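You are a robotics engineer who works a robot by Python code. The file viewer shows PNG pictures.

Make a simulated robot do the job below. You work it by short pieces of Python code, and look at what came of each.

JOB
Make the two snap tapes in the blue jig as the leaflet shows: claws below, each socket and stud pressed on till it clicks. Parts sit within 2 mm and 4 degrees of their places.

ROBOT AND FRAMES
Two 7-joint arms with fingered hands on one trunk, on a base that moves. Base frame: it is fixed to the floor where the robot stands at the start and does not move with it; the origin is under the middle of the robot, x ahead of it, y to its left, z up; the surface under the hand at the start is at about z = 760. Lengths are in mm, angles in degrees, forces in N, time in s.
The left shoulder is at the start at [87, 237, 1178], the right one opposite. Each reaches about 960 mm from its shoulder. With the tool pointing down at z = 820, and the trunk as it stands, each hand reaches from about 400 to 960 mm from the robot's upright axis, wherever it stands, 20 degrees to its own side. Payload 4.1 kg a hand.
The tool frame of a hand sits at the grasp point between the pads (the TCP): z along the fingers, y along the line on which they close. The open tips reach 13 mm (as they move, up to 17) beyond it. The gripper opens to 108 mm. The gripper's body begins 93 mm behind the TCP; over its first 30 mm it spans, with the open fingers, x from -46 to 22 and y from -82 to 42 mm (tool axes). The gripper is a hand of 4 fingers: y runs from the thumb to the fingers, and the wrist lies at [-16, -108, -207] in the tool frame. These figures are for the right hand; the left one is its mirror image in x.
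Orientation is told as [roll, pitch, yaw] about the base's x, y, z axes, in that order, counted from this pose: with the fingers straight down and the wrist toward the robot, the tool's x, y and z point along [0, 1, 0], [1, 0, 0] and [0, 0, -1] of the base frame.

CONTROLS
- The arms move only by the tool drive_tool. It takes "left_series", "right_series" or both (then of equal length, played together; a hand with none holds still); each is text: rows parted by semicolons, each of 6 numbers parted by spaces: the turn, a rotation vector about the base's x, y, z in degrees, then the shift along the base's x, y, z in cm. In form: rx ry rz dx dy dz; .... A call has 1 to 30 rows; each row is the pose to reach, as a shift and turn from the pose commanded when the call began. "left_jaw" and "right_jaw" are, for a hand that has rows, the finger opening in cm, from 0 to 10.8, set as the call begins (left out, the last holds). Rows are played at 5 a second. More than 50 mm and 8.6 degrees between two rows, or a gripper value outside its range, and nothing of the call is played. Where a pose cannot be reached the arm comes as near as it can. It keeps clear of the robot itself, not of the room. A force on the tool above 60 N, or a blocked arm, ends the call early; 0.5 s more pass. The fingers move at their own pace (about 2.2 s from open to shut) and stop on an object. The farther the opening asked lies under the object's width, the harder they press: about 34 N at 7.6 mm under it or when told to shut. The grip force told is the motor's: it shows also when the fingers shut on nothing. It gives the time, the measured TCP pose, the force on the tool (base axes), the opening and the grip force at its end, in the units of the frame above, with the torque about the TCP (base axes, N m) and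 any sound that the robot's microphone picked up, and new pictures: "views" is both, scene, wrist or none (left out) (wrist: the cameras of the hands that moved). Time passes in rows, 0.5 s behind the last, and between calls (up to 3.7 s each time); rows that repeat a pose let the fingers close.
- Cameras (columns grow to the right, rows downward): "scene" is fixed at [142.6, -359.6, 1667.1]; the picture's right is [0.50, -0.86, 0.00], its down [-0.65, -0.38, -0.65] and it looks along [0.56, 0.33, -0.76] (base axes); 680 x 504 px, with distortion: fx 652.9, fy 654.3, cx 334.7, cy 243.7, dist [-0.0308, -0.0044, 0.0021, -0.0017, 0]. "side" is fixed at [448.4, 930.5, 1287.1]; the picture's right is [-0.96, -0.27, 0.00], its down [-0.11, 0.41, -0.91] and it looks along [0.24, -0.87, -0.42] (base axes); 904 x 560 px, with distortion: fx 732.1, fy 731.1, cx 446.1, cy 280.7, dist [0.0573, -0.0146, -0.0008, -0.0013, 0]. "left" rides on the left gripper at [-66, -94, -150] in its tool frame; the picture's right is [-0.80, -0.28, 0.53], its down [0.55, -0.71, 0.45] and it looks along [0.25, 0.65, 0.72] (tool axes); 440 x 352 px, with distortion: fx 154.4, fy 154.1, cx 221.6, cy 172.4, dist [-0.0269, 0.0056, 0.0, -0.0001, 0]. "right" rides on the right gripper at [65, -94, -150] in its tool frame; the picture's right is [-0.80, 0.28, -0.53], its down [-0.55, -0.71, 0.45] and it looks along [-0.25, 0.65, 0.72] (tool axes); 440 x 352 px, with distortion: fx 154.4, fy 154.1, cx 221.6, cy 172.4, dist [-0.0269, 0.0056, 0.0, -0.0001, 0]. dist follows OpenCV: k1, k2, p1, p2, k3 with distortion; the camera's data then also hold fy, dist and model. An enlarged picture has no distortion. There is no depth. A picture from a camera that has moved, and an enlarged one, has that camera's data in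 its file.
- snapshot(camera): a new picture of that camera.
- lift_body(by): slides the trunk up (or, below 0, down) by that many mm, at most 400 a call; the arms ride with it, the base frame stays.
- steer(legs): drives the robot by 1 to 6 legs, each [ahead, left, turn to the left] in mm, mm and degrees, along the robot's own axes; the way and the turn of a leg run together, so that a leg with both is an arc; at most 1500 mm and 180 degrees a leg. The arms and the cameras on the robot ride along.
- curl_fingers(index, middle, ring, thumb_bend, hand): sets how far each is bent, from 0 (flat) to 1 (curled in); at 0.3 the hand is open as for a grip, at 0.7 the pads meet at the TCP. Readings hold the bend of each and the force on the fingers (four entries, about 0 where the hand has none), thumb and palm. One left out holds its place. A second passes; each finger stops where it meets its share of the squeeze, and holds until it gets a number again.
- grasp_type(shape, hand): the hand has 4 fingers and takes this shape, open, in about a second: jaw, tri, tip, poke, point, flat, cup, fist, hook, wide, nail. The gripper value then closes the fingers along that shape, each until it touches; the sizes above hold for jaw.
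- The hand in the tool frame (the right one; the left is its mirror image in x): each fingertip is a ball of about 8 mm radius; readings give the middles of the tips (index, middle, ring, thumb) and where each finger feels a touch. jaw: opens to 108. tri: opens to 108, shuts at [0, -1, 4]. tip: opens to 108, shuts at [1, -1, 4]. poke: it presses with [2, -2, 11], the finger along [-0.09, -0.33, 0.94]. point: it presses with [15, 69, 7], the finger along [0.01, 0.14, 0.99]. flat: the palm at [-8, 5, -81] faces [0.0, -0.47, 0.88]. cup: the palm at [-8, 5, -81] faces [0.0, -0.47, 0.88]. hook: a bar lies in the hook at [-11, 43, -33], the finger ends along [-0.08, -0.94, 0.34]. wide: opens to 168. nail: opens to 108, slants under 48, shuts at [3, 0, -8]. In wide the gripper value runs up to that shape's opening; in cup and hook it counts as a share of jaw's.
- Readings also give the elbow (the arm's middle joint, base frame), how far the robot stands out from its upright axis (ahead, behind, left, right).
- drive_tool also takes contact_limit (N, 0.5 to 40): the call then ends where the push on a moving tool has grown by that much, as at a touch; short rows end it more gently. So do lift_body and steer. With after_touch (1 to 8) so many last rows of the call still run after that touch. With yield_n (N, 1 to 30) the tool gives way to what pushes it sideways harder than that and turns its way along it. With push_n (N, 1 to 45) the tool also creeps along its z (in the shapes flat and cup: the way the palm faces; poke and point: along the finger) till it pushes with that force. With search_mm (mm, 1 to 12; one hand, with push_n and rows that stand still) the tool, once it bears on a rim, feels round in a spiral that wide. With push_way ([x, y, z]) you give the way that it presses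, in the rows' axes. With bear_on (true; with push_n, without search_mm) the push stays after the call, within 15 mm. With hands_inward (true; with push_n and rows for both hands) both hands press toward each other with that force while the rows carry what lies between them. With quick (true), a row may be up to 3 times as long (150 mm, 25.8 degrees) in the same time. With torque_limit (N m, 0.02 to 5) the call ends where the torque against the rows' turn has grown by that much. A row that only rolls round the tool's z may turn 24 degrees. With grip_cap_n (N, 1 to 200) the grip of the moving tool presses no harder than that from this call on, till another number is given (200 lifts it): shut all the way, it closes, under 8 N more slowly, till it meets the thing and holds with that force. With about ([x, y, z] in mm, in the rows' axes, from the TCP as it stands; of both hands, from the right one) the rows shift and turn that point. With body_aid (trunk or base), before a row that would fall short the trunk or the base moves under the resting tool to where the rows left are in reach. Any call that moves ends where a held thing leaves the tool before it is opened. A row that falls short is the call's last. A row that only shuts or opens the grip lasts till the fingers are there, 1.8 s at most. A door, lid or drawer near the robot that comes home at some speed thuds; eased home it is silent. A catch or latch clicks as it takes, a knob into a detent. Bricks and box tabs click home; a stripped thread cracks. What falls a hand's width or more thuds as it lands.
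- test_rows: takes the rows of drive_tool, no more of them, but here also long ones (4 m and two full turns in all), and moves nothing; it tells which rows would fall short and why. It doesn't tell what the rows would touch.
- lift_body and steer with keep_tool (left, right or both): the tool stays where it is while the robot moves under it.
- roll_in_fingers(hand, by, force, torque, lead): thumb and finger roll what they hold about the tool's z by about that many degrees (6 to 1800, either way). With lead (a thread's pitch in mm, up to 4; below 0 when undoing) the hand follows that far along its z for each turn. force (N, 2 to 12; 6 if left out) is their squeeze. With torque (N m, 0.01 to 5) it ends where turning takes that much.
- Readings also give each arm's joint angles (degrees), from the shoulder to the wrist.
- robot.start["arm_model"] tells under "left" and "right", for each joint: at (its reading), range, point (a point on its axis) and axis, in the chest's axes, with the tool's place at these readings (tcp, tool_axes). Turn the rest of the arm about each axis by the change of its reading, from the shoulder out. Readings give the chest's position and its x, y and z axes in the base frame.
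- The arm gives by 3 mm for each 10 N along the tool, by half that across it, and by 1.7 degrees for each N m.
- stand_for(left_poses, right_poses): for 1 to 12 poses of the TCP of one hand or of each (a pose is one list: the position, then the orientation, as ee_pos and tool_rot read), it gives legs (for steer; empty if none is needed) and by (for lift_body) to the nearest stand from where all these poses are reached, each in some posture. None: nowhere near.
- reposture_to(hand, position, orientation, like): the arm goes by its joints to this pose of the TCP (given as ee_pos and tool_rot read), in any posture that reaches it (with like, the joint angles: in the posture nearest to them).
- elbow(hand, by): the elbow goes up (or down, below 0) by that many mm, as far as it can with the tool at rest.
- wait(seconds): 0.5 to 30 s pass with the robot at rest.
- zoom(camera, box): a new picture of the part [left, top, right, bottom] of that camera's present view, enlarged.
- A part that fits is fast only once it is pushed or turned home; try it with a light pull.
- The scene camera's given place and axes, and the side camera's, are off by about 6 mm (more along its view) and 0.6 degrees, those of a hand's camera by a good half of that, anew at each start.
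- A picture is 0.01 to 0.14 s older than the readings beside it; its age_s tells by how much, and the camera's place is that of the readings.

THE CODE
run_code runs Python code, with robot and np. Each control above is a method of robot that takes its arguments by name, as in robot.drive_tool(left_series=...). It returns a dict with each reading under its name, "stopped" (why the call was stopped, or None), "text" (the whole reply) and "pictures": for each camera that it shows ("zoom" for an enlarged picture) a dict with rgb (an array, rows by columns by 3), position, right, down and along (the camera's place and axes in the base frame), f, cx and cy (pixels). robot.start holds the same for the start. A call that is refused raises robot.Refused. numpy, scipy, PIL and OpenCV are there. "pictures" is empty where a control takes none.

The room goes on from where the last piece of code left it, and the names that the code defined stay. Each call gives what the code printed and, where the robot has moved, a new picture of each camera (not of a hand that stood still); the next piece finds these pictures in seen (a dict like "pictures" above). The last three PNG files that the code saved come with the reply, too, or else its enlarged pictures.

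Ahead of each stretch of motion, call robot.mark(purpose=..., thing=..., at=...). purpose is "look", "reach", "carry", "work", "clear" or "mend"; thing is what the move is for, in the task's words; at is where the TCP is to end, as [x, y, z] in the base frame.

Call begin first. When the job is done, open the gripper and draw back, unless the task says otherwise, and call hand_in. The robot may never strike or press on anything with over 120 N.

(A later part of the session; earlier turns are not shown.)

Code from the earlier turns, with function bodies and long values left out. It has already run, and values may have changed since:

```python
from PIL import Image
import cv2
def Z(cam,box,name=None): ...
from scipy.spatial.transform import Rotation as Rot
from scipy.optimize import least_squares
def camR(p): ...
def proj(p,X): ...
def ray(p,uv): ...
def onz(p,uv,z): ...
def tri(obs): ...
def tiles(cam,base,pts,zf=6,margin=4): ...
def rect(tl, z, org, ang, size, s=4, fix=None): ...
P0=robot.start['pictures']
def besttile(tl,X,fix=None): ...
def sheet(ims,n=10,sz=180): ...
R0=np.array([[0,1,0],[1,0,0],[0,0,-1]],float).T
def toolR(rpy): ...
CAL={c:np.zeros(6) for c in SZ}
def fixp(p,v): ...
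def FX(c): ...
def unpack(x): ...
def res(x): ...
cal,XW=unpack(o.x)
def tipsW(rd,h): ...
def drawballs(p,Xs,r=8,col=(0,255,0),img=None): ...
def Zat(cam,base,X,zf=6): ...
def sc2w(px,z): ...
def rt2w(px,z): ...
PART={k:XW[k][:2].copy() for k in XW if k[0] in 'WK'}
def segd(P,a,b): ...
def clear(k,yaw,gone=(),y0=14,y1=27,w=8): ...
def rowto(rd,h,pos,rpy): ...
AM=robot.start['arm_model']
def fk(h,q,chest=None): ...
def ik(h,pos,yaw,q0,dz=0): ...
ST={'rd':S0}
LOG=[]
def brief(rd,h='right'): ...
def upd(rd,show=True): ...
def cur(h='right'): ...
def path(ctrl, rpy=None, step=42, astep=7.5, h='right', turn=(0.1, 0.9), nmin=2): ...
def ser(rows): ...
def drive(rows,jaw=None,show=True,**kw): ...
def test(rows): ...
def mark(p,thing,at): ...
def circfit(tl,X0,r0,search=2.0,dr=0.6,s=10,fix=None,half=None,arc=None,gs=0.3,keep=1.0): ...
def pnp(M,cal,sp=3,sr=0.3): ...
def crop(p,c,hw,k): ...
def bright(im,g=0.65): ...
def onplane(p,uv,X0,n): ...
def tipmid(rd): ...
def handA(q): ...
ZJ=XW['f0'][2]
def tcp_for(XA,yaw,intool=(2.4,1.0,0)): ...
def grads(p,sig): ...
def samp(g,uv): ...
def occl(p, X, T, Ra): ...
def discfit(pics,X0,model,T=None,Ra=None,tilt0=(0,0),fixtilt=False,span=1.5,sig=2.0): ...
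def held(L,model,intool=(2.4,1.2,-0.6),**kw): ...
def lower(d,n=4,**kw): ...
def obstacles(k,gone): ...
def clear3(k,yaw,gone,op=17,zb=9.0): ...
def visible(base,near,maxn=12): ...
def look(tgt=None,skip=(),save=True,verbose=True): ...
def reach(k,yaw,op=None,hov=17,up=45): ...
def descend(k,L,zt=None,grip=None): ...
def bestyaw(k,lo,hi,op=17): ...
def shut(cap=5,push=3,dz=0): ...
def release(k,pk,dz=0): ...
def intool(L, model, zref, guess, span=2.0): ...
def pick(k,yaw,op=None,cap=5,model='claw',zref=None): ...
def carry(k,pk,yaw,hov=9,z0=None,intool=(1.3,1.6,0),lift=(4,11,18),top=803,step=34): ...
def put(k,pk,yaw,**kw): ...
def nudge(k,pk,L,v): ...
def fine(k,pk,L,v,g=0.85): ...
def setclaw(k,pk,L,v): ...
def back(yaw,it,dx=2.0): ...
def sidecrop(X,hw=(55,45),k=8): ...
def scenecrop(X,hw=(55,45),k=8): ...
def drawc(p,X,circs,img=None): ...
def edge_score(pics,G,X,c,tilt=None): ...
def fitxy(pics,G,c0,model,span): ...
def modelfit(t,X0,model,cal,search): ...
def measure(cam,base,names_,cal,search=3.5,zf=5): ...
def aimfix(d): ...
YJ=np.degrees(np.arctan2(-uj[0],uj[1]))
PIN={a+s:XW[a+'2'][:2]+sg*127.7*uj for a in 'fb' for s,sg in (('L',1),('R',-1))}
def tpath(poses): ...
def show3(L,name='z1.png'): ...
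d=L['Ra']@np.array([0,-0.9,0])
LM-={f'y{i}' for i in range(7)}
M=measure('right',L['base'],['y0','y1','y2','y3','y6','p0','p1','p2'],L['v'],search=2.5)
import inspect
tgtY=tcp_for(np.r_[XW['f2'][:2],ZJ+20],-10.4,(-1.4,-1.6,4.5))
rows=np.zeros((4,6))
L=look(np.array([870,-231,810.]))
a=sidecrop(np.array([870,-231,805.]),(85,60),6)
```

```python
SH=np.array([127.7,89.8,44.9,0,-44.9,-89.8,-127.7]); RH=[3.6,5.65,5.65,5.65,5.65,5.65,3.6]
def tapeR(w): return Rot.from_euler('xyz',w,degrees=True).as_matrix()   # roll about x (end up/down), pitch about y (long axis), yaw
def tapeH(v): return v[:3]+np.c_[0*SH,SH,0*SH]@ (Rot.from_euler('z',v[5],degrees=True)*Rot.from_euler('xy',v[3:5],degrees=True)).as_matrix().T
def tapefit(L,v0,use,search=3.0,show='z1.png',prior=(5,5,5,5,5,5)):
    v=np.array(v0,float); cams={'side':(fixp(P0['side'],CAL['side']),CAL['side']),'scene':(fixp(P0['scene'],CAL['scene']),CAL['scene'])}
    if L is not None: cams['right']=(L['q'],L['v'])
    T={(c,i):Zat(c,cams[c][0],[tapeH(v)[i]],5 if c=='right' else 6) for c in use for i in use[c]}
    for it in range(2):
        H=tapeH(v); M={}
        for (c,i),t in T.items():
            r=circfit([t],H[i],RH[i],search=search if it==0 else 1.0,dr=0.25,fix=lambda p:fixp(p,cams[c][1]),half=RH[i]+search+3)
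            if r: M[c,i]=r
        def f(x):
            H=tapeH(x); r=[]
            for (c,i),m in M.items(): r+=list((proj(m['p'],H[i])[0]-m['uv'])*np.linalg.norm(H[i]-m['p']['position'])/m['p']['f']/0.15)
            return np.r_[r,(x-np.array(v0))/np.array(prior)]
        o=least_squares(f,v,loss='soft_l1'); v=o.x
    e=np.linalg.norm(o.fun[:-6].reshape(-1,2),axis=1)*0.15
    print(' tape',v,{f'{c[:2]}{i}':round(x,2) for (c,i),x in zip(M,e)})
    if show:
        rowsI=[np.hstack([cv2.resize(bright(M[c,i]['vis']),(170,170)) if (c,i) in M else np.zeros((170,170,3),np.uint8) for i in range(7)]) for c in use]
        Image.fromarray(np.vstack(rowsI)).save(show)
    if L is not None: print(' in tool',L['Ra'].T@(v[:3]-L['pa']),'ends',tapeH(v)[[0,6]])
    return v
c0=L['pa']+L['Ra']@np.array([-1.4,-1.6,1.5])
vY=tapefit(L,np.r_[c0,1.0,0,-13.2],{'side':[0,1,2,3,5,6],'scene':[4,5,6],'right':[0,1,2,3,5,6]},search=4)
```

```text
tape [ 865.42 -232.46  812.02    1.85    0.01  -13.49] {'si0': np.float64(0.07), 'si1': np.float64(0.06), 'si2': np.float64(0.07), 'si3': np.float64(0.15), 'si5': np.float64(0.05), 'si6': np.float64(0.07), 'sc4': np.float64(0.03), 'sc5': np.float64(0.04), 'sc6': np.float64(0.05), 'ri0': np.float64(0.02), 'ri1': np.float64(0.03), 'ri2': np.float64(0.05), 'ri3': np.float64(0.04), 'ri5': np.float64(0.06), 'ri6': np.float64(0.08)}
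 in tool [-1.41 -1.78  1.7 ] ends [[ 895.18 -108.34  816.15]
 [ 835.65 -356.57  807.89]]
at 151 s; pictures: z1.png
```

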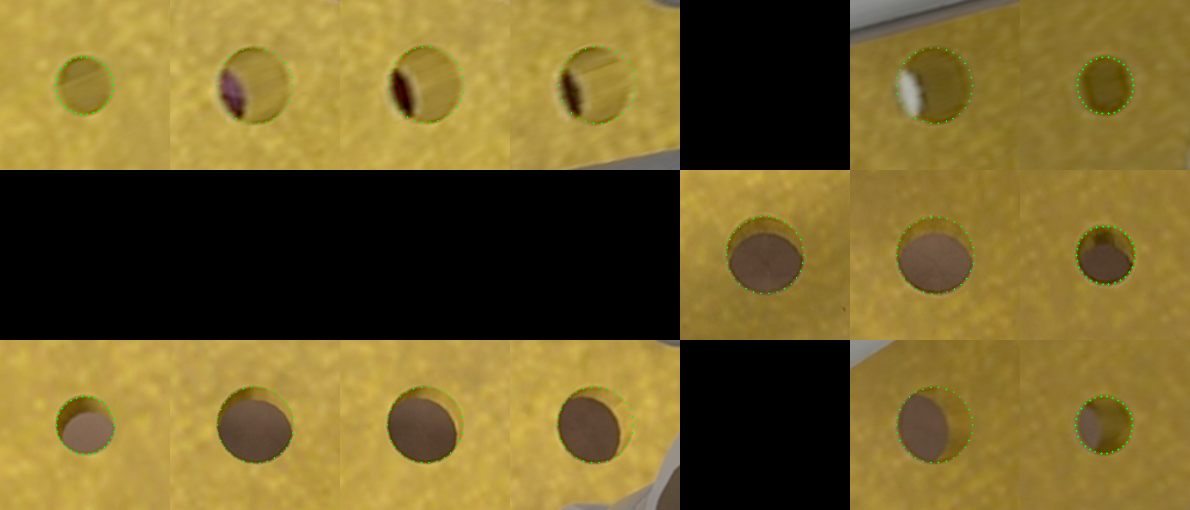

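```python
def tR(v): return (Rot.from_euler('z',v[5],degrees=True)*Rot.from_euler('xy',v[3:5],degrees=True))
def tapemove(L,v,vt):
    dR=tR(vt)*tR(v).inv(); pa2=np.array(vt[:3])+dR.apply(L['pa']-v[:3]); return dR,pa2-L['pa']
vt=np.r_[XW['f2'][:2],ZJ+3+17,0,vY[4],YJ]
dR,d=tapemove(L,vY,vt); p0,r0=cur()
rpy=Rot.from_matrix(dR.as_matrix()@toolR(r0)@R0.T).as_euler('xyz',degrees=True); tgt=p0+d; print(rpy,tgt)
rows=path([np.r_[p0[:2]+[-40,12],823],np.r_[tgt[:2]+[8,-2],826],tgt],rpy,step=32,turn=(0.1,0.8))
print(np.round(rows[:,3:]*10+p0,1))
if test(rows):
    rd=drive(rows)
    L=look(np.r_[XW['f2'][:2],ZJ],skip=['f0','f1','f2','f3','f4'])
    for c in ['scene','side']:
        p=robot.snapshot(camera=c)['pictures'][c]
    a=fixp(Zat('side',fixp(P0['side'],CAL['side']),[np.r_[XW['f2'][:2],795]],4),CAL['side']); Image.fromarray(bright(a['rgb'])).save('z1.png')
    Image.fromarray(L['base']['rgb']).resize((880,704),Image.LANCZOS).save('z2.png')
```

```text
[ -1.75   0.04 -10.03] [489.68 -66.79 798.64]
[[ 860.  -228.8  814.6]
 [ 846.7 -223.9  816.6]
 [ 829.8 -217.2  818.5]
 [ 809.6 -208.9  820.1]
 [ 786.6 -199.1  821.4]
 [ 761.2 -188.1  822.5]
 [ 734.  -176.   823.3]
 [ 705.5 -163.3  823.9]
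 [ 676.4 -150.1  824.4]
 [ 647.3 -136.9  824.6]
 [ 618.9 -124.   824.3]
 [ 591.8 -111.7  823.5]
 [ 566.5 -100.3  822. ]
 [ 543.8  -90.1  819.7]
 [ 524.   -81.3  816.5]
 [ 507.8  -74.2  812.1]
 [ 495.8  -69.1  806.3]
 [ 489.7  -66.8  798.6]]
test: every row is in reach
t=155.1 pos=[489.2, -67.3, 800.9] rot=[-1.8, -0.3, -10.3] F=[0.3, -0.7, 0.1] T=[0.03, 0.02, -0.01] w=26.5 g=8.9 stop=None
   tips=[[8.4, 20.2, 4.5], [-10.2, 19.2, 4.2], [-27.0, -4.4, -70.0], [-1.3, -24.7, 3.7]] ff=[4.0, 4.6, 0.0, 0.0, 8.6, 0.0] q=[18.2, 10.4, -49.1, 123.3, -14.9, -110.6, 57.6] chest=[5.2, 1.8, 1168.6] 
   right_touch: [[8.5, 13.9, 4.3], [-10.0, 13.7, 4.0], -, [-2.8, -17.6, 3.2]] | right joints allow a turn about the tool's z of: [20.0, -290.0]
 pnp n=3 bad=[] maxerr=0.04 [-0.96 -0.34 -0.75  0.04 -0.19  0.08] A-read [-1.16  1.46  0.11] TCP A [488.04 -65.84 801.01] rot [ -1.85  -0.11 -10.51]
 target in tool [-1.33 -2.21 22.96]
at 155 s; pictures: scene, right, side, z1.png, z2.png
```

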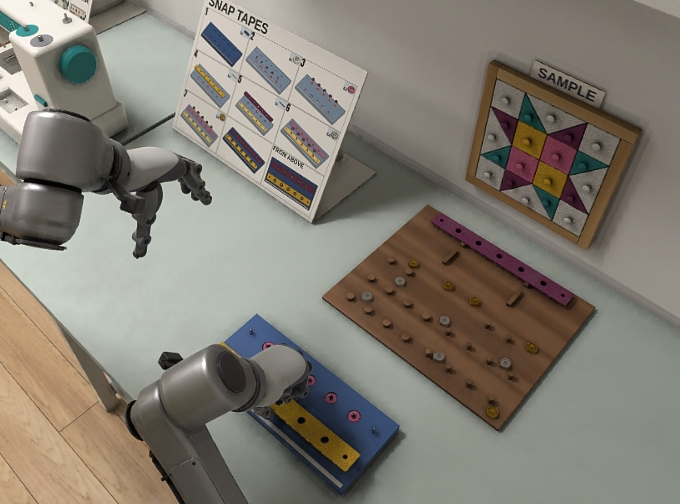

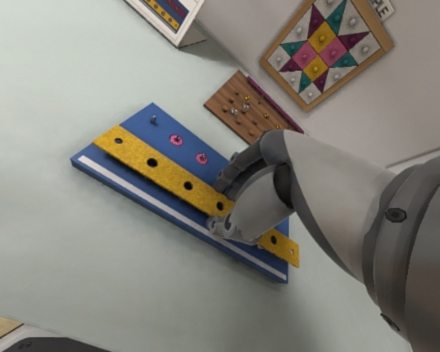

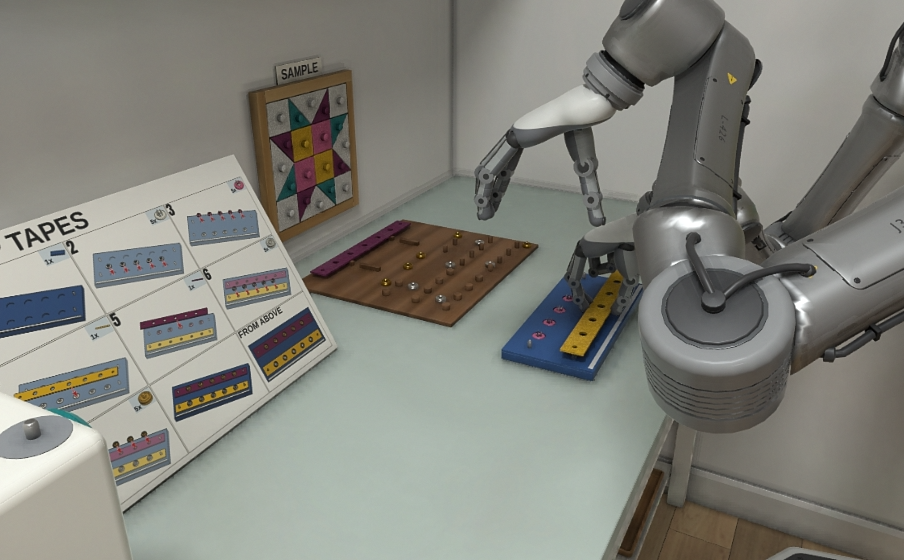

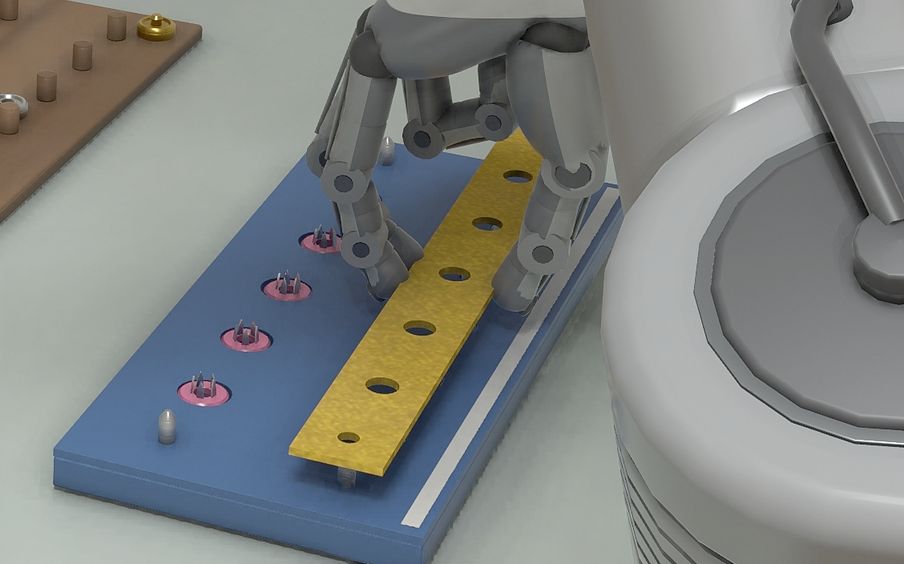

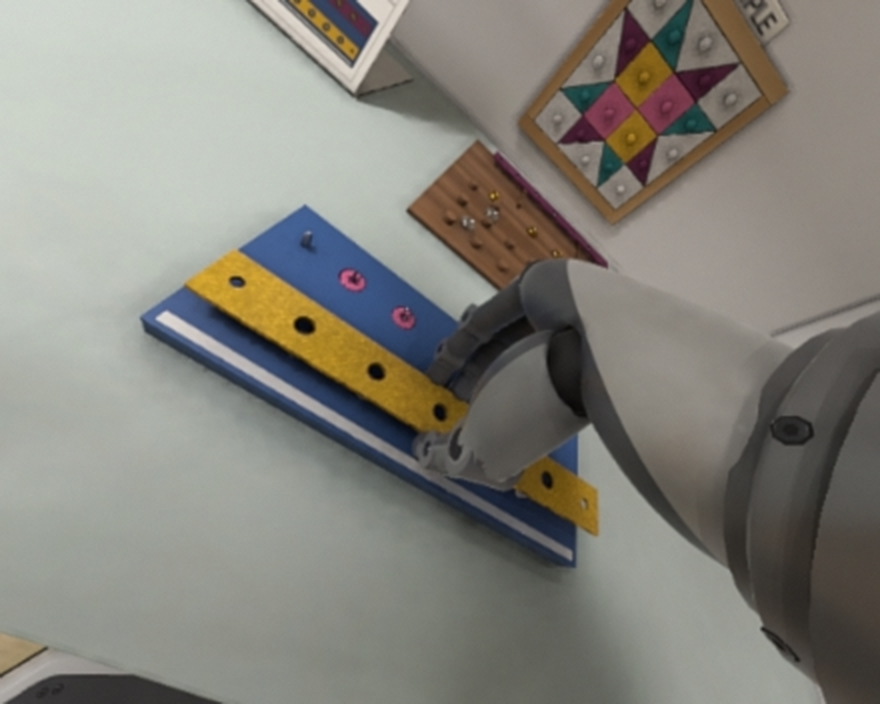

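```python
c0=L['pa']+L['Ra']@np.array([-1.4,-1.7,1.7])
vY=tapefit(L,np.r_[c0,-1.5,0,-11.4],{'side':[0,1,2,3,4],'scene':[4,5,6],'right':[0,1,2,3,5,6]},search=4)
vY2=tapefit(None,vY,{'side':[0,1,2,3,4],'scene':[4,5,6]},search=1.5,show=None)
for v in (vY,vY2): print(tapeH(v)[0]-np.r_[PIN['fL'],ZJ+3],tapeH(v)[6]-np.r_[PIN['fR'],ZJ+3])
```

```text
tape [486.09 -66.75 799.28  -1.42   0.01 -11.13] {'si0': np.float64(0.04), 'si1': np.float64(0.03), 'si2': np.float64(0.03), 'si3': np.float64(0.13), 'si4': np.float64(0.21), 'sc4': np.float64(0.05), 'sc5': np.float64(0.1), 'sc6': np.float64(0.02), 'ri0': np.float64(0.09), 'ri1': np.float64(0.07), 'ri2': np.float64(0.07), 'ri3': np.float64(0.08), 'ri5': np.float64(0.12), 'ri6': np.float64(0.07)}
 in tool [-1.2  -1.75  1.77] ends [[ 510.73   58.51  796.1 ]
 [ 461.46 -192.01  802.45]]
 tape [486.1  -66.75 799.17  -1.37   0.01 -11.11] {'si0': np.float64(0.01), 'si1': np.float64(0.01), 'si2': np.float64(0.04), 'si3': np.float64(0.04), 'si4': np.float64(0.02), 'sc4': np.float64(0.02), 'sc5': np.float64(0.05), 'sc6': np.float64(0.04)}
[ 0.35  0.73 15.  ] [ 0.77  0.72 21.35]
[ 0.32  0.74 15.  ] [ 0.83  0.72 21.12]
at 155 s; pictures: z1.png
```

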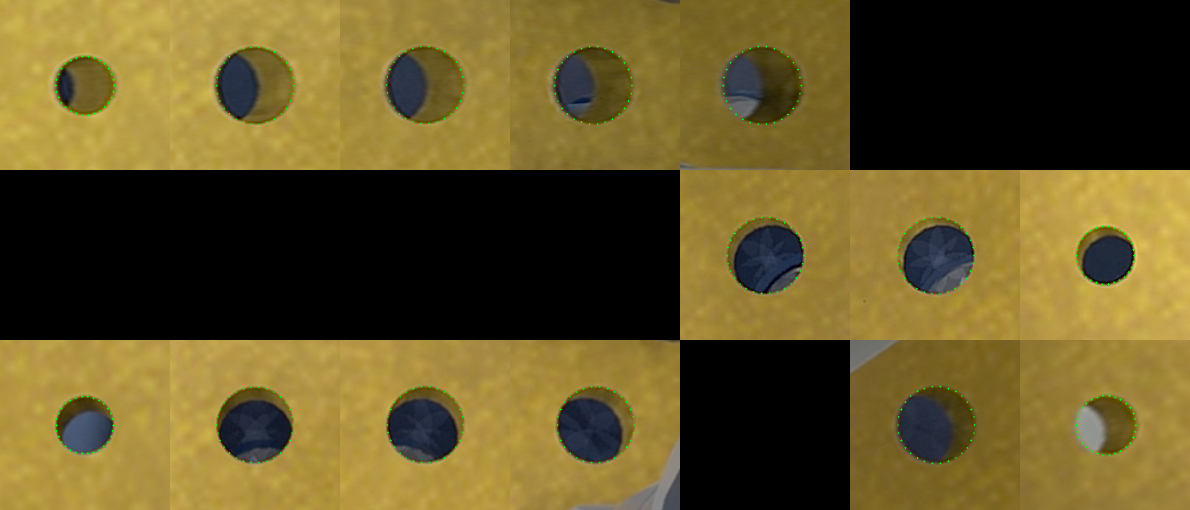

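```python
vt=np.r_[XW['f2'][:2]+[0.3,0.05],ZJ+3+7.2,0,vY[4],YJ]
dR,d=tapemove(L,vY,vt); print(dR.as_rotvec(degrees=True),d)
n=5; t=np.arange(1,n+1)/n; a=np.clip(t*2.2,0,1); z=np.array([.12,.36,.62,.85,1])
rows=np.c_[a[:,None]*dR.as_rotvec(degrees=True),a*d[0]/10,a*d[1]/10,z*d[2]/10]
rd=drive(rows,contact_limit=4)
L=look(np.r_[XW['f2'][:2],ZJ],skip=['f0','f1','f2','f3','f4'])
c0=L['pa']+L['Ra']@np.array([-1.2,-1.75,1.7])
vY=tapefit(L,np.r_[c0,0,0,-11.2],{'side':[0,1,2,3,4],'scene':[4,5,6],'right':[0,1,2,3,5,6]},search=2.5,show='z2.png')
print(tapeH(vY)[0]-np.r_[PIN['fL'],ZJ+3],tapeH(vY)[6]-np.r_[PIN['fR'],ZJ+3])
a=fixp(Zat('side',fixp(P0['side'],CAL['side']),[np.r_[XW['f2'][:2],785]],4),CAL['side']); Image.fromarray(bright(a['rgb'])).save('z1.png')
```

```text
[ 1.4  -0.28 -0.09] [ -0.27  -0.72 -10.94]
t=157.0 pos=[490.0, -67.4, 790.3] rot=[-0.6, -0.1, -10.4] F=[-0.4, -0.5, 0.9] T=[0.0, -0.01, -0.02] w=26.1 g=8.9 stop=stopped in row 5 (right hand): the force on the tool changed by as much as was asked; the commanded pose now lies on the row's line, as far along as the tool got
   tips=[[8.4, 20.2, 4.5], [-9.5, 19.9, 3.1], [-27.0, -4.4, -70.0], [-1.3, -24.7, 3.7]] ff=[4.0, 4.6, 0.0, 0.1, 9.2, 0.1] q=[16.7, 10.9, -48.7, 123.0, -14.7, -108.0, 58.2] chest=[5.1, 1.8, 1168.5] 
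   right_touch: [[9.7, 13.7, 3.9], [-9.0, 14.0, 3.8], -, [-1.3, -18.2, 4.5]] | right joints allow a turn about the tool's z of: [20.0, -290.0] | stopped in row 5 (right hand): the force on the tool changed by as much as was asked; the commanded pose now lies on the row's line, as far along as the tool got
 pnp n=3 bad=[] maxerr=0.05 [-0.27 -0.06 -0.41  0.04 -0.19  0.06] A-read [-2.11  0.68  0.84] TCP A [487.89 -66.72 791.14] rot [ -0.46   0.06 -10.54]
 target in tool [-1.07 -2.17 13.05]
 tape [486.1  -67.54 789.24  -0.55   0.   -11.09] {'si0': np.float64(0.06), 'si1': np.float64(0.07), 'si2': np.float64(0.06), 'si3': np.float64(0.08), 'si4': np.float64(0.11), 'sc4': np.float64(0.06), 'sc5': np.float64(0.03), 'sc6': np.float64(0.09), 'ri0': np.float64(0.11), 'ri1': np.float64(0.08), 'ri2': np.float64(0.05), 'ri3': np.float64(0.04), 'ri5': np.float64(0.1), 'ri6': np.float64(0.13)}
 in tool [-1.12 -1.6   1.91] ends [[ 510.66   57.77  788.02]
 [ 461.55 -192.85  790.46]]
[ 0.29 -0.01  6.92] [ 0.86 -0.11  9.35]
at 157 s; pictures: scene, right, side, z2.png, z1.png
```

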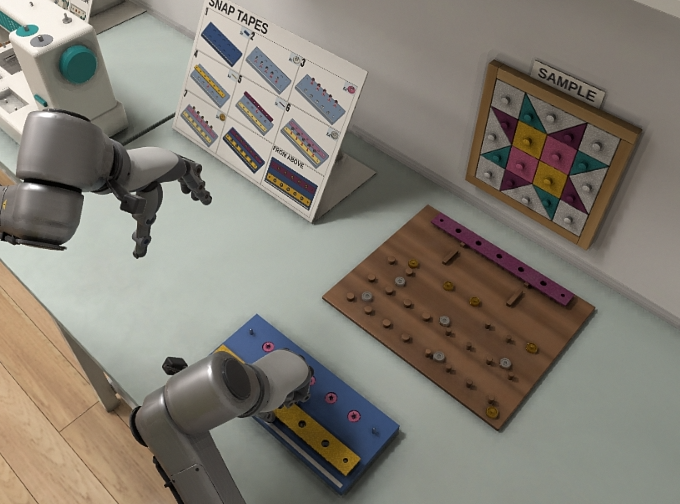

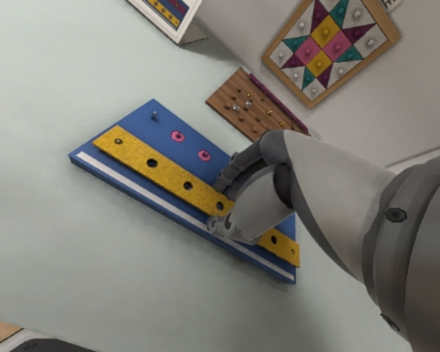

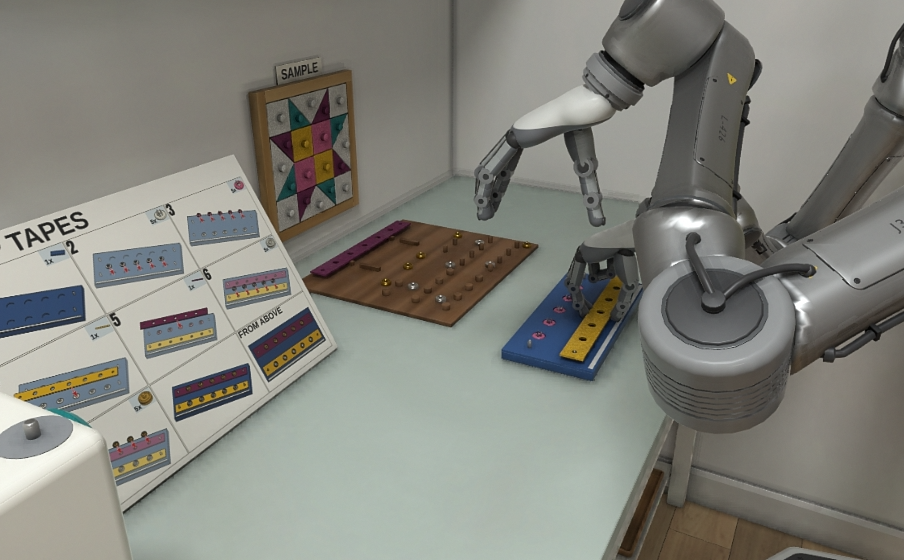

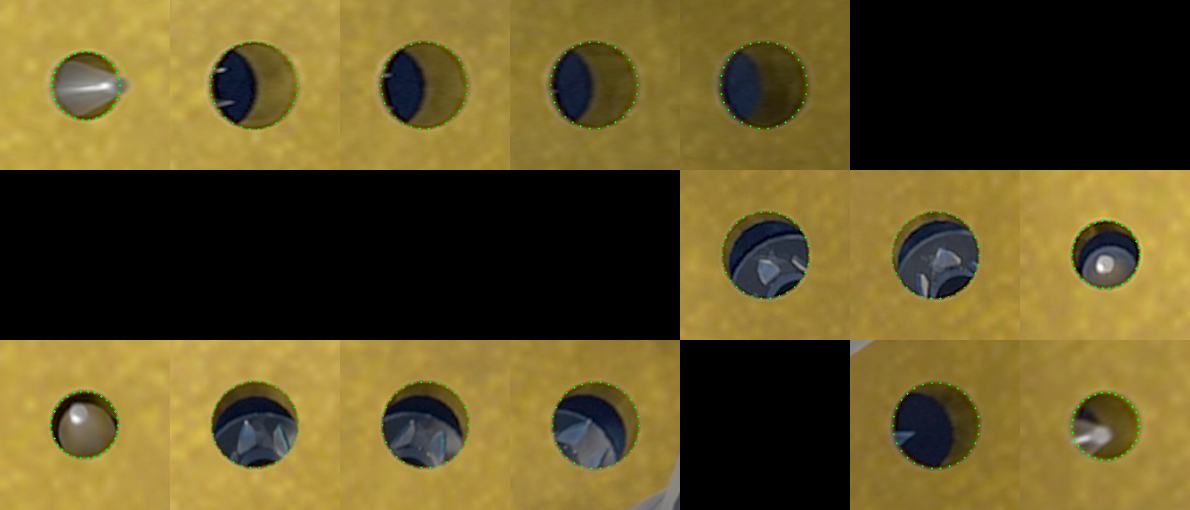

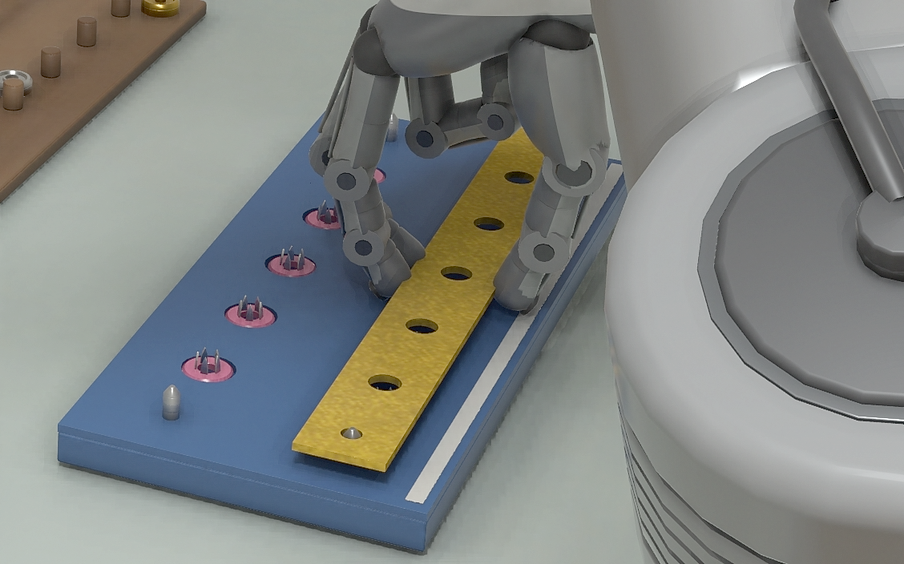

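```python
p0,_=cur(); mark('clear','yellow tape',p0+[0,0,30])
rd=drive(np.zeros((2,6)),jaw=40)
L=look(np.r_[XW['f2'][:2],ZJ],skip=['f0','f1','f2','f3','f4'])
a=fixp(Zat('side',fixp(P0['side'],CAL['side']),[np.r_[XW['f2'][:2],785]],4),CAL['side']); Image.fromarray(bright(a['rgb'])).save('z1.png')
vY=tapefit(L,np.r_[XW['f2'][:2],ZJ+3,0,0,YJ],{'side':[0,1,2,3,4],'scene':[4,5,6],'right':[0,1,2,3,5,6]},search=2.5,show='z2.png')
print(tapeH(vY)[0]-np.r_[PIN['fL'],ZJ+3],tapeH(vY)[6]-np.r_[PIN['fR'],ZJ+3])
```

```text
t=158.8 pos=[490.0, -67.4, 790.2] rot=[-0.6, -0.1, -10.3] F=[1.1, 0.5, 0.2] T=[0.01, 0.0, -0.02] w=40.8 g=0.0 stop=None
   tips=[[9.2, 26.7, 4.2], [-8.8, 27.4, 3.9], [-26.6, -8.7, -60.5], [-2.1, -27.5, 2.8]] ff=[0.1, 0.0, 0.1, 0.0, 0.0, 0.0] q=[16.7, 10.9, -48.8, 123.0, -14.7, -107.9, 58.2] chest=[5.1, 1.8, 1168.5] 
   left_mean force: [-0.06, 0.07, 0.18] | right_mean force: [0.06, -0.01, 0.46] | right joints allow a turn about the tool's z of: [20.0, -290.0]
 pnp n=3 bad=[] maxerr=0.05 [-0.28  0.13 -0.46  0.06 -0.17  0.04] A-read [-2.15  0.6   0.88] TCP A [487.85 -66.8  791.08] rot [ -0.48   0.02 -10.52]
 target in tool [-0.98 -2.15 12.98]
 tape [485.53 -67.85 781.17  -0.    -0.   -11.24] {'si0': np.float64(0.09), 'si1': np.float64(0.04), 'si2': np.float64(0.06), 'si3': np.float64(0.08), 'si4': np.float64(0.02), 'sc4': np.float64(0.04), 'sc5': np.float64(0.06), 'sc6': np.float64(0.03), 'ri0': np.float64(0.1), 'ri1': np.float64(0.05), 'ri2': np.float64(0.04), 'ri3': np.float64(0.02), 'ri5': np.float64(0.06), 'ri6': np.float64(0.03)}
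 in tool [-1.37 -2.08  9.92] ends [[ 510.41   57.4   781.16]
 [ 460.65 -193.1   781.18]]
[ 0.04 -0.38  0.05] [-0.04 -0.37  0.07]
at 159 s; pictures: scene, right, side, z1.png, z2.png
```

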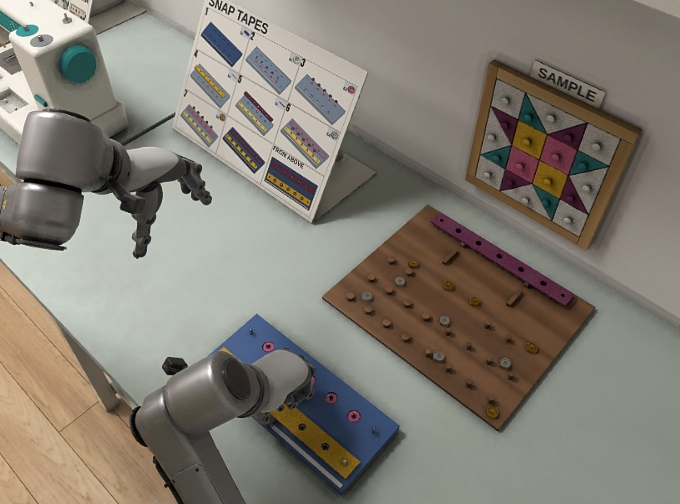

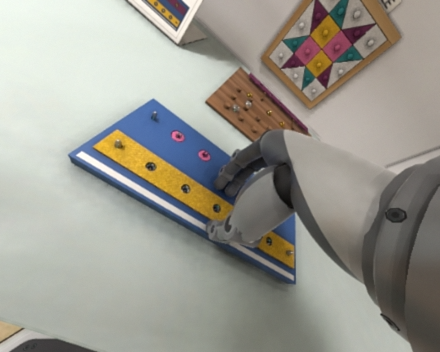

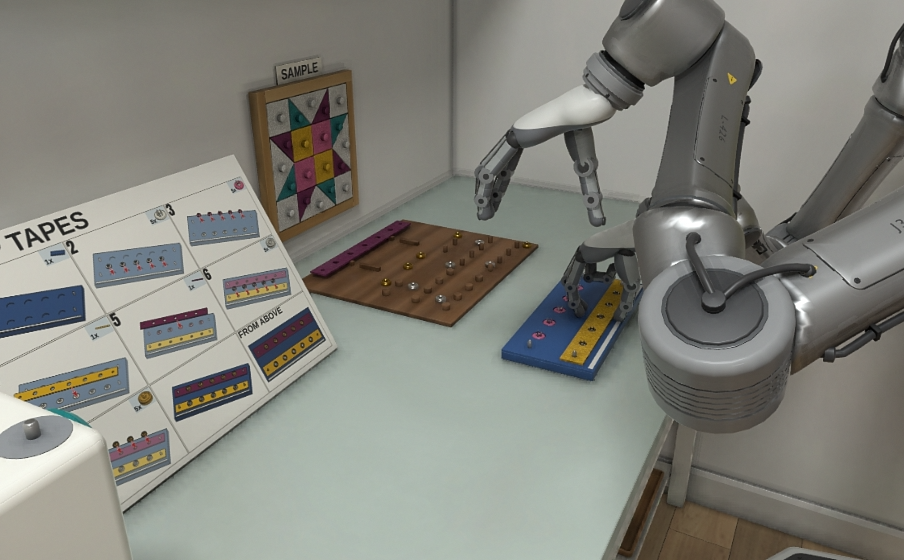

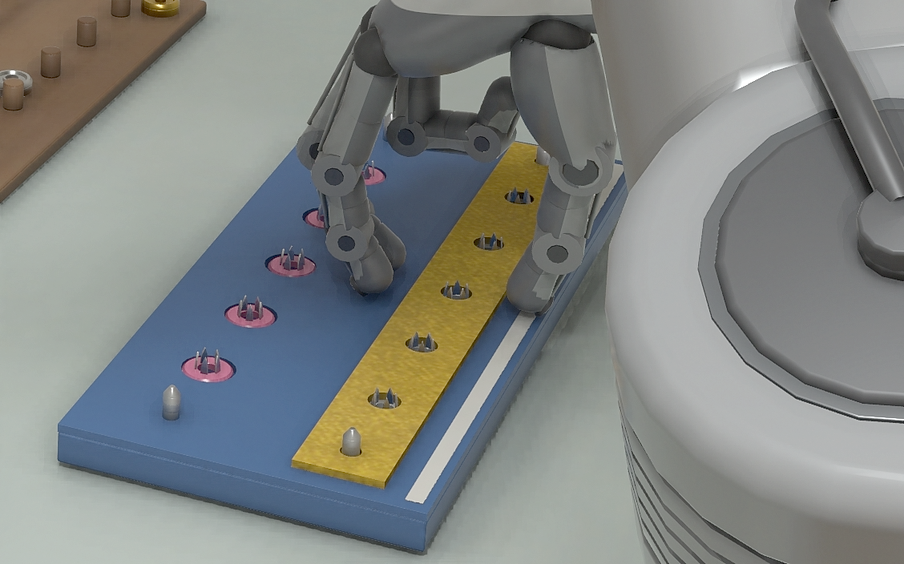

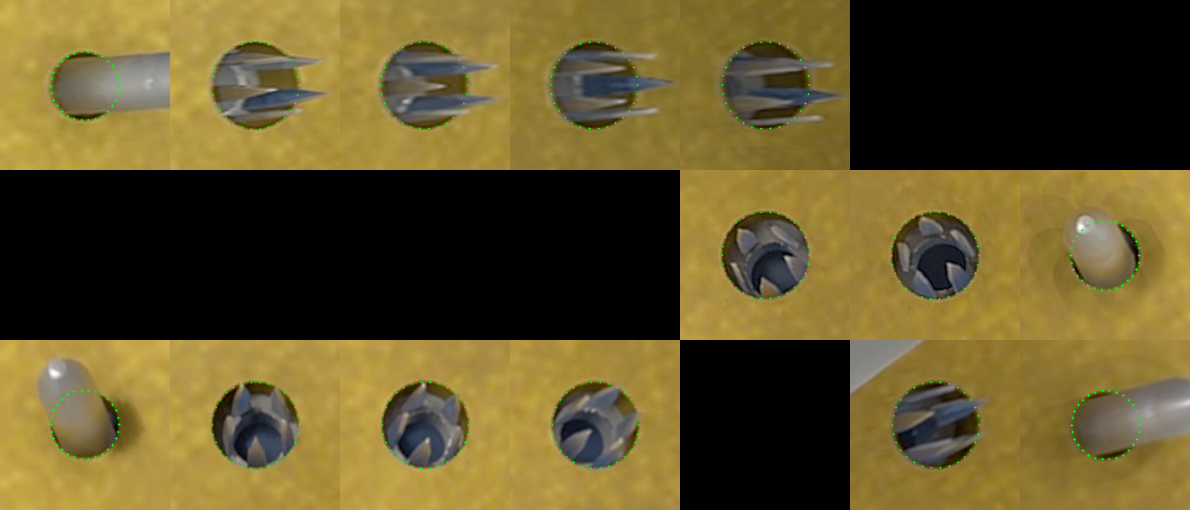

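```python
HY=tapeH(vY); HY[:,2]=781.16
for i in range(7): XW[f'y{i}']=HY[i].copy()
for i in range(5): LM.discard(f'f{i}')
for i in range(1,6): LM.add(f'y{i}')
sc=fixp(P0['scene'],CAL['scene']); sd=fixp(P0['side'],CAL['side'])
for n,(a,b) in dict(TL=((979,123),(499,183)),TR=((1268,268),(690,147)),BL=((932,357),(535,485)),BR=((1171,497),(705,412))).items():
    print(n,tri([(sc,np.array(a)/2),(sd,np.array(b)/2)]))
for n,(a,b) in dict(knob=((1058,283),(610,287)),knob2=((1097,363),(655,335))).items():
    print(n,tri([(sc,np.array(a)/2),(sd,np.array(b)/2)]))
tp=tcp_for(np.r_[XW['p3'][:2],781.7],-12.4,(-1.2,-1.6,0)); print(tp)
print(robot.stand_for(right_poses=[list(map(float,np.r_[tp,0,0,-12.2]))])['text'][:400])
for dz in (0,80,100,120,140,160): print(dz,tpath([(np.r_[700,-150,850],-11),(tp+[0,0,dz],-12.2)]))
print([ (l['t'],l['right_ee_pos'],l['right_gripper_width'],l['right_joint angles']) for l in LOG[-9:]])
```

```text
TL (array([1054.55, -121.79, 1070.46]), [2.0465791682032415, 2.0465791682027406])
TR (array([ 998.54, -370.12, 1063.33]), [1.2087779838541284, 1.2087779838542083])
BL (array([1052.88, -123.39,  815.01]), [4.318952993226863, 4.3189529932268735])
BR (array([1000.41, -372.62,  805.44]), [1.4365946683752264, 1.4365946683751147])
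knob (array([1019.77, -223.55,  968.27]), [0.2223646397612289, 0.2223646397610455])
knob2 (array([1005.34, -275.39,  912.97]), [0.9789535263021129, 0.9789535263020771])
[ 931.8  -243.94  780.9 ]
legs: [[75.0, 0.0, 0.0], [0.0, 0.0, 30.0]]
by: -100.0
0 right hand would fall short: row 2 (row 2: the arm is stretched; short by 31.0 mm and 0.0 degrees; the last pose is in reach with the trunk moved by -200.0 mm; with body_aid the robot looks for a place from which the rows are in reach)
80 right hand would fall short: row 2 (row 2: the arm is stretched; short by 17.0 mm and 0.0 degrees; the last pose is in reach with the trunk moved by -100.0 mm; with body_aid the robot looks for a place from which the rows are in reach)
100 right hand would fall short: row 2 (row 2: the arm is stretched; short by 13.0 mm and 0.0 degrees; the last pose is in reach with the trunk moved by -100.0 mm; with body_aid the robot looks for a place from which the rows are in reach)
120 right hand would fall short: row 2 (row 2: the arm is stretched; short by 10.0 mm and 0.0 degrees; the last pose is in reach with the trunk moved by -100.0 mm; with body_aid the robot looks for a place from which the rows are in reach)
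140 right hand would fall short: row 2 (row 2: the arm is stretched; short by 8.0 mm and 0.0 degrees; the last pose is in reach with the trunk moved by -50.0 mm; with body_aid the robot looks for a place from which the rows are in reach)
160 right hand would fall short: row 2 (row 2: the arm is stretched; short by 7.0 mm and 0.0 degrees; the last pose is in reach with the trunk moved by -50.0 mm; with body_aid the robot looks for a place from which the rows are in reach)
[(142.6, [593.2, -19.4, 826.3], 103.1, [30.7, 13.9, -38.2, 113.4, 16.7, -90.5, 27.1]), (145.9, [876.1, -233.1, 804.2], 40.4, [57.1, 15.5, -24.6, 45.0, 14.5, -62.5, 37.5]), (147.3, [876.6, -233.3, 783.2], 40.4, [57.3, 14.4, -25.3, 40.8, 14.3, -58.7, 37.8]), (147.8, [876.1, -232.0, 780.8], 40.4, [57.0, 14.4, -25.4, 41.0, 14.0, -58.6, 38.1]), (149.7, [876.2, -232.2, 780.6], 26.6, [57.1, 14.4, -25.4, 40.8, 14.2, -58.6, 37.9]), (151.0, [869.6, -231.9, 812.6], 25.9, [56.1, 16.5, -25.1, 48.9, 14.8, -65.0, 38.4]), (155.1, [489.2, -67.3, 800.9], 26.5, [18.2, 10.4, -49.1, 123.3, -14.9, -110.6, 57.6]), (157.0, [490.0, -67.4, 790.3], 26.1, [16.7, 10.9, -48.7, 123.0, -14.7, -108.0, 58.2]), (158.8, [490.0, -67.4, 790.2], 40.8, [16.7, 10.9, -48.8, 123.0, -14.7, -107.9, 58.2])]
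at 159 s; pictures: scene, side
```

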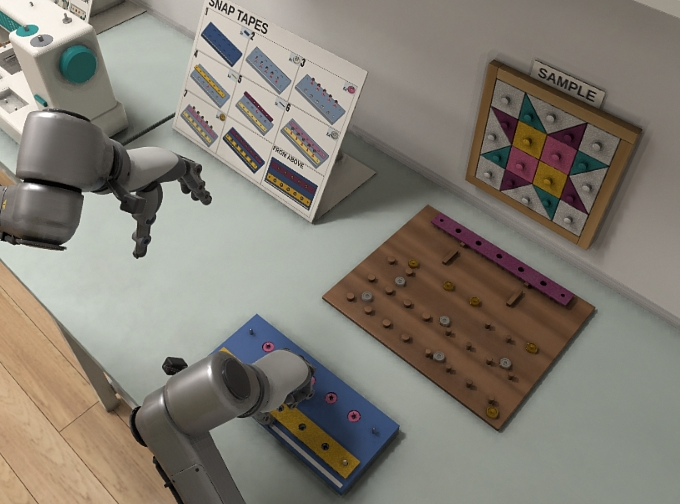

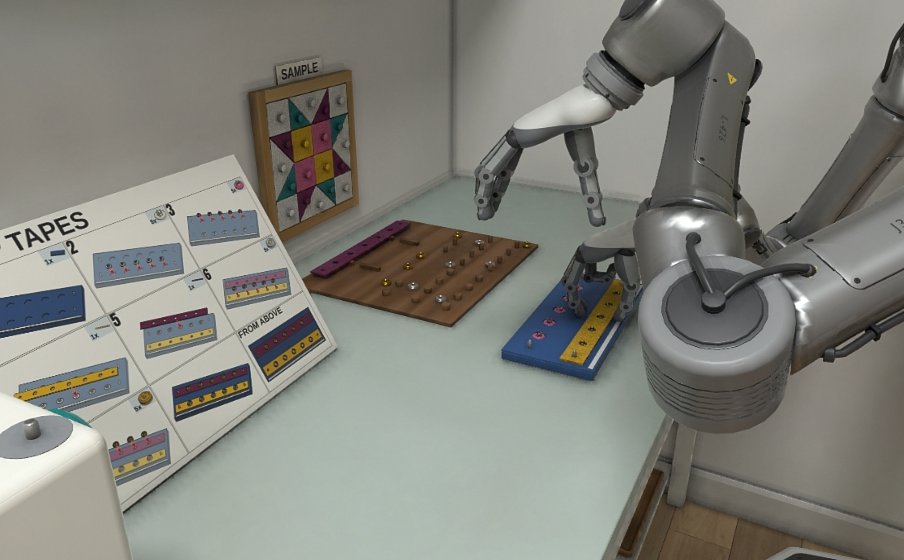

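```python
print(ST['rd']['text'])
print(AM['right']['range'])
import math
def tp1(pos,yaw,dx=0,dz=0,dy=0):
    t=tpath([(np.array([600.,-150,830]),yaw*0.5),(np.array(pos)+[-dx,-dy,30-dz],yaw),(np.array(pos)-[dx,dy,dz],yaw)])
    return 'ok' if t.startswith('every') else t[t.find('('):][:90]
for dx in (40,50,60):
    print('dx',dx,'purple',tp1(tp,-12.2,dx))
    for k in ('f0','f2','f4'):
        for yaw in (-10,30,60): print('  ',k,yaw,tp1(np.r_[XW[k][:2],783],yaw,dx))
    for yaw in (60,68): print('   G0',yaw,tp1(np.r_[PART['G0'],770],yaw,dx))
```

```text
t: 158.8
left_ee_pos: [554.5, 135.0, 1009.9]
left_tool_rot: [0.0, 0.1, 0.0]
left_ft_force: [-0.6, 0.3, 0.1]
left_mean force: [-0.06, 0.07, 0.18]
left_wrist_torque: [0.0, -0.02, 0.0]
left_gripper_width: 107.6
left_finger_force: 0.1
left_shape: jaw
left_bend: [0.3, 0.3, 0.3, 0.3]
left_finger forces: [0.0, 0.0, 0.1, 0.1, 0.1, 0.0]
left_fingertips: [[-9.1, 59.9, 4.0], [9.8, 62.6, 4.0], [28.0, 62.4, 0.1], [7.7, -61.1, 1.0]]
left_joint angles: [51.7, 40.4, -39.1, 137.0, 41.6, -115.7, 74.3]
left_elbow: [383.6, 422.0, 1019.1]
right_ee_pos: [490.0, -67.4, 790.2]
right_tool_rot: [-0.6, -0.1, -10.3]
right_ft_force: [1.1, 0.5, 0.2]
right_mean force: [0.06, -0.01, 0.46]
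right_wrist_torque: [0.01, 0.0, -0.02]
right_gripper_width: 40.8
right_finger_force: 0.0
right_shape: tri
right_bend: [0.56, 0.55, 0.95, 0.54]
right_finger forces: [0.1, 0.0, 0.1, 0.0, 0.0, 0.0]
right_fingertips: [[9.2, 26.7, 4.2], [-8.8, 27.4, 3.9], [-26.6, -8.7, -60.5], [-2.1, -27.5, 2.8]]
right_joint angles: [16.7, 10.9, -48.8, 123.0, -14.7, -107.9, 58.2]
right_elbow: [204.9, -283.3, 809.1]
right joints allow a turn about the tool's z of: [20.0, -290.0]
trunk travel left (down, up): [-676.0, 264.0]
robot x, y, heading: [-0.3, -0.4, -0.0]
stands out: [637.0, 289.0, 504.0, 362.0]
chest position: [5.1, 1.8, 1168.5]
chest axes: [[1.0, 0.0, -0.0034], [0.0, 1.0, -0.0006], [0.0034, 0.0006, 1.0]]
[[-66.0, 170.0], [-23.0, 147.0], [-147.0, 147.0], [2.0, 144.0], [-164.0, 164.0], [-115.0, 115.0], [-172.0, 172.0]]
dx 40 purple ok
   f0 -10 ok
   f0 30 ok
   f0 60 ok
   f2 -10 ok
   f2 30 ok
   f2 60 ok
   f4 -10 ok
   f4 30 ok
   f4 60 ok
   G0 60 ok
   G0 68 ok
dx 50 purple ok
   f0 -10 ok
   f0 30 ok
   f0 60 ok
   f2 -10 ok
   f2 30 ok
   f2 60 ok
   f4 -10 ok
   f4 30 ok
   f4 60 ok
   G0 60 ok
   G0 68 ok
dx 60 purple ok
   f0 -10 ok
   f0 30 ok
   f0 60 ok
   f2 -10 ok
   f2 30 ok
   f2 60 ok
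   f4 -10 ok
   f4 30 ok
   f4 60 ok
   G0 60 ok
   G0 68 ok
at 159 s; pictures: scene, side
```

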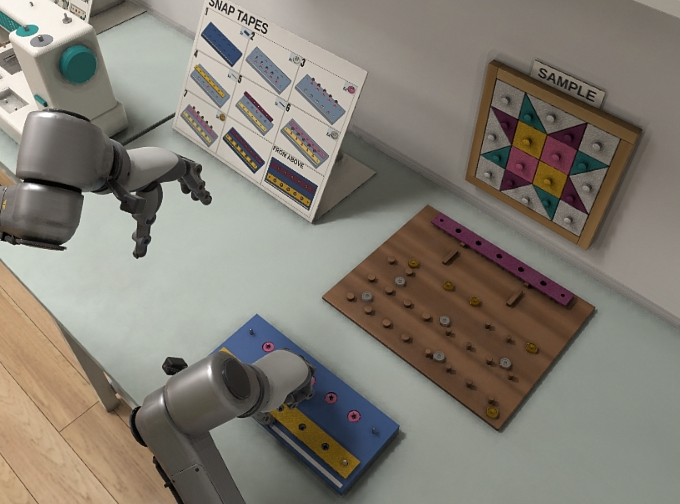

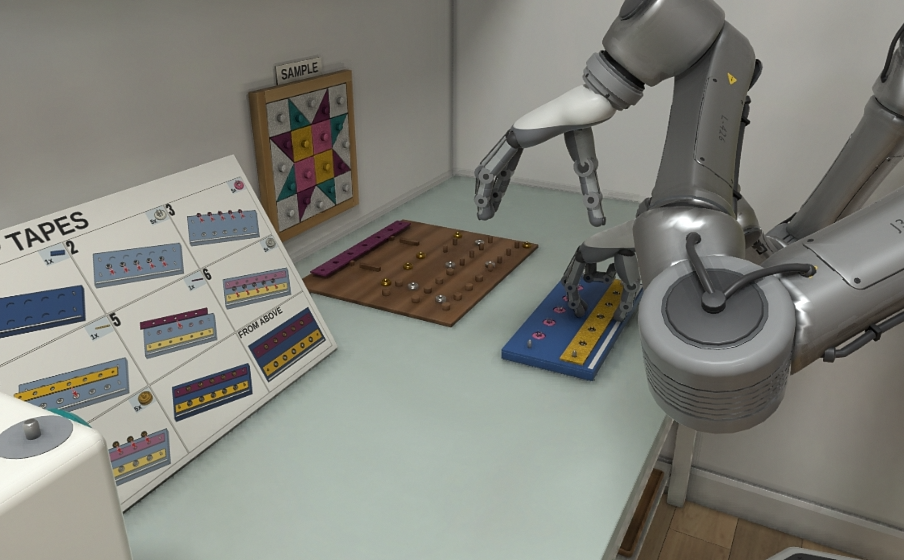

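```python
E=np.array([np.r_[l['right_ee_pos'],l['right_tool_rot'][2],l['right_elbow']] for l in LOG if 'right_elbow' in l])
o=np.argsort(E[:,4]); print(np.round(E[o][::6]))
sd=fixp(P0['side'],CAL['side']); sc=fixp(P0['scene'],CAL['scene'])
print('table edge',onz(sc,np.array([[0,520],[230,785],[440,1000]])/2,760.6))
for z in (150,250,350): print(z,onz(sd,np.array([[1610,1115],[1660,1098],[1760,1105]])/2,z)[:,:2].round(), onz(L['q'],np.array([[45,648],[130,662],[215,700]])/2,z)[:,:2].round())
a=Z('side',[600,380,904,560]); Image.fromarray(bright(a['rgb'])).save('z1.png')
a=Z('right',[0,230,220,352]); Image.fromarray(bright(a['rgb'])).save('z2.png')
p=robot.snapshot(camera='left')['pictures']['left']; Image.fromarray(p['rgb']).resize((880,704),Image.LANCZOS).save('z3.png')
```

```text
[[ 351.  -65.  778.   30.   16. -250.  789.]
 [ 473. -159.  779.   42.  134. -384.  818.]
 [ 532. -171.  788.   38.  188. -382.  832.]
 [ 480. -116.  778.   40.  197. -441.  867.]
 [ 487.  -70.  779.   35.  216. -396.  848.]
 [ 553.  -85.  785.   36.  225. -330.  828.]
 [ 560.  -38.  779.   32.  253. -322.  840.]
 [ 505.   16.  779.   35.  272. -332.  852.]
 [ 732. -248.  769.    7.  303. -342.  880.]
 [ 680. -334.  784.   76.  324. -485. 1007.]
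 [ 805. -301.  784.   -7.  359. -381.  950.]
 [ 768. -266.  768.   52.  372. -410.  987.]
 [ 833. -160.  769.   30.  409. -312.  988.]
 [ 870. -232.  813.  -12.  417. -274.  991.]
 [ 808.  -60.  769.   57.  429. -252. 1000.]]
table edge [[480.34 539.7  760.6 ]
 [386.59 173.92 760.6 ]
 [336.07 -65.21 760.6 ]]
150 [[  52. -353.]
 [  -0. -392.]
 [ -94. -410.]] [[245. 149.]
 [233.  44.]
 [194. -93.]]
250 [[  87. -240.]
 [  40. -276.]
 [ -46. -292.]] [[266. 132.]
 [256.  40.]
 [221. -79.]]
350 [[ 122. -128.]
 [  79. -160.]
 [   2. -175.]] [[287. 115.]
 [278.  36.]
 [248. -66.]]
at 159 s; pictures: z1.png, z2.png, z3.png
```

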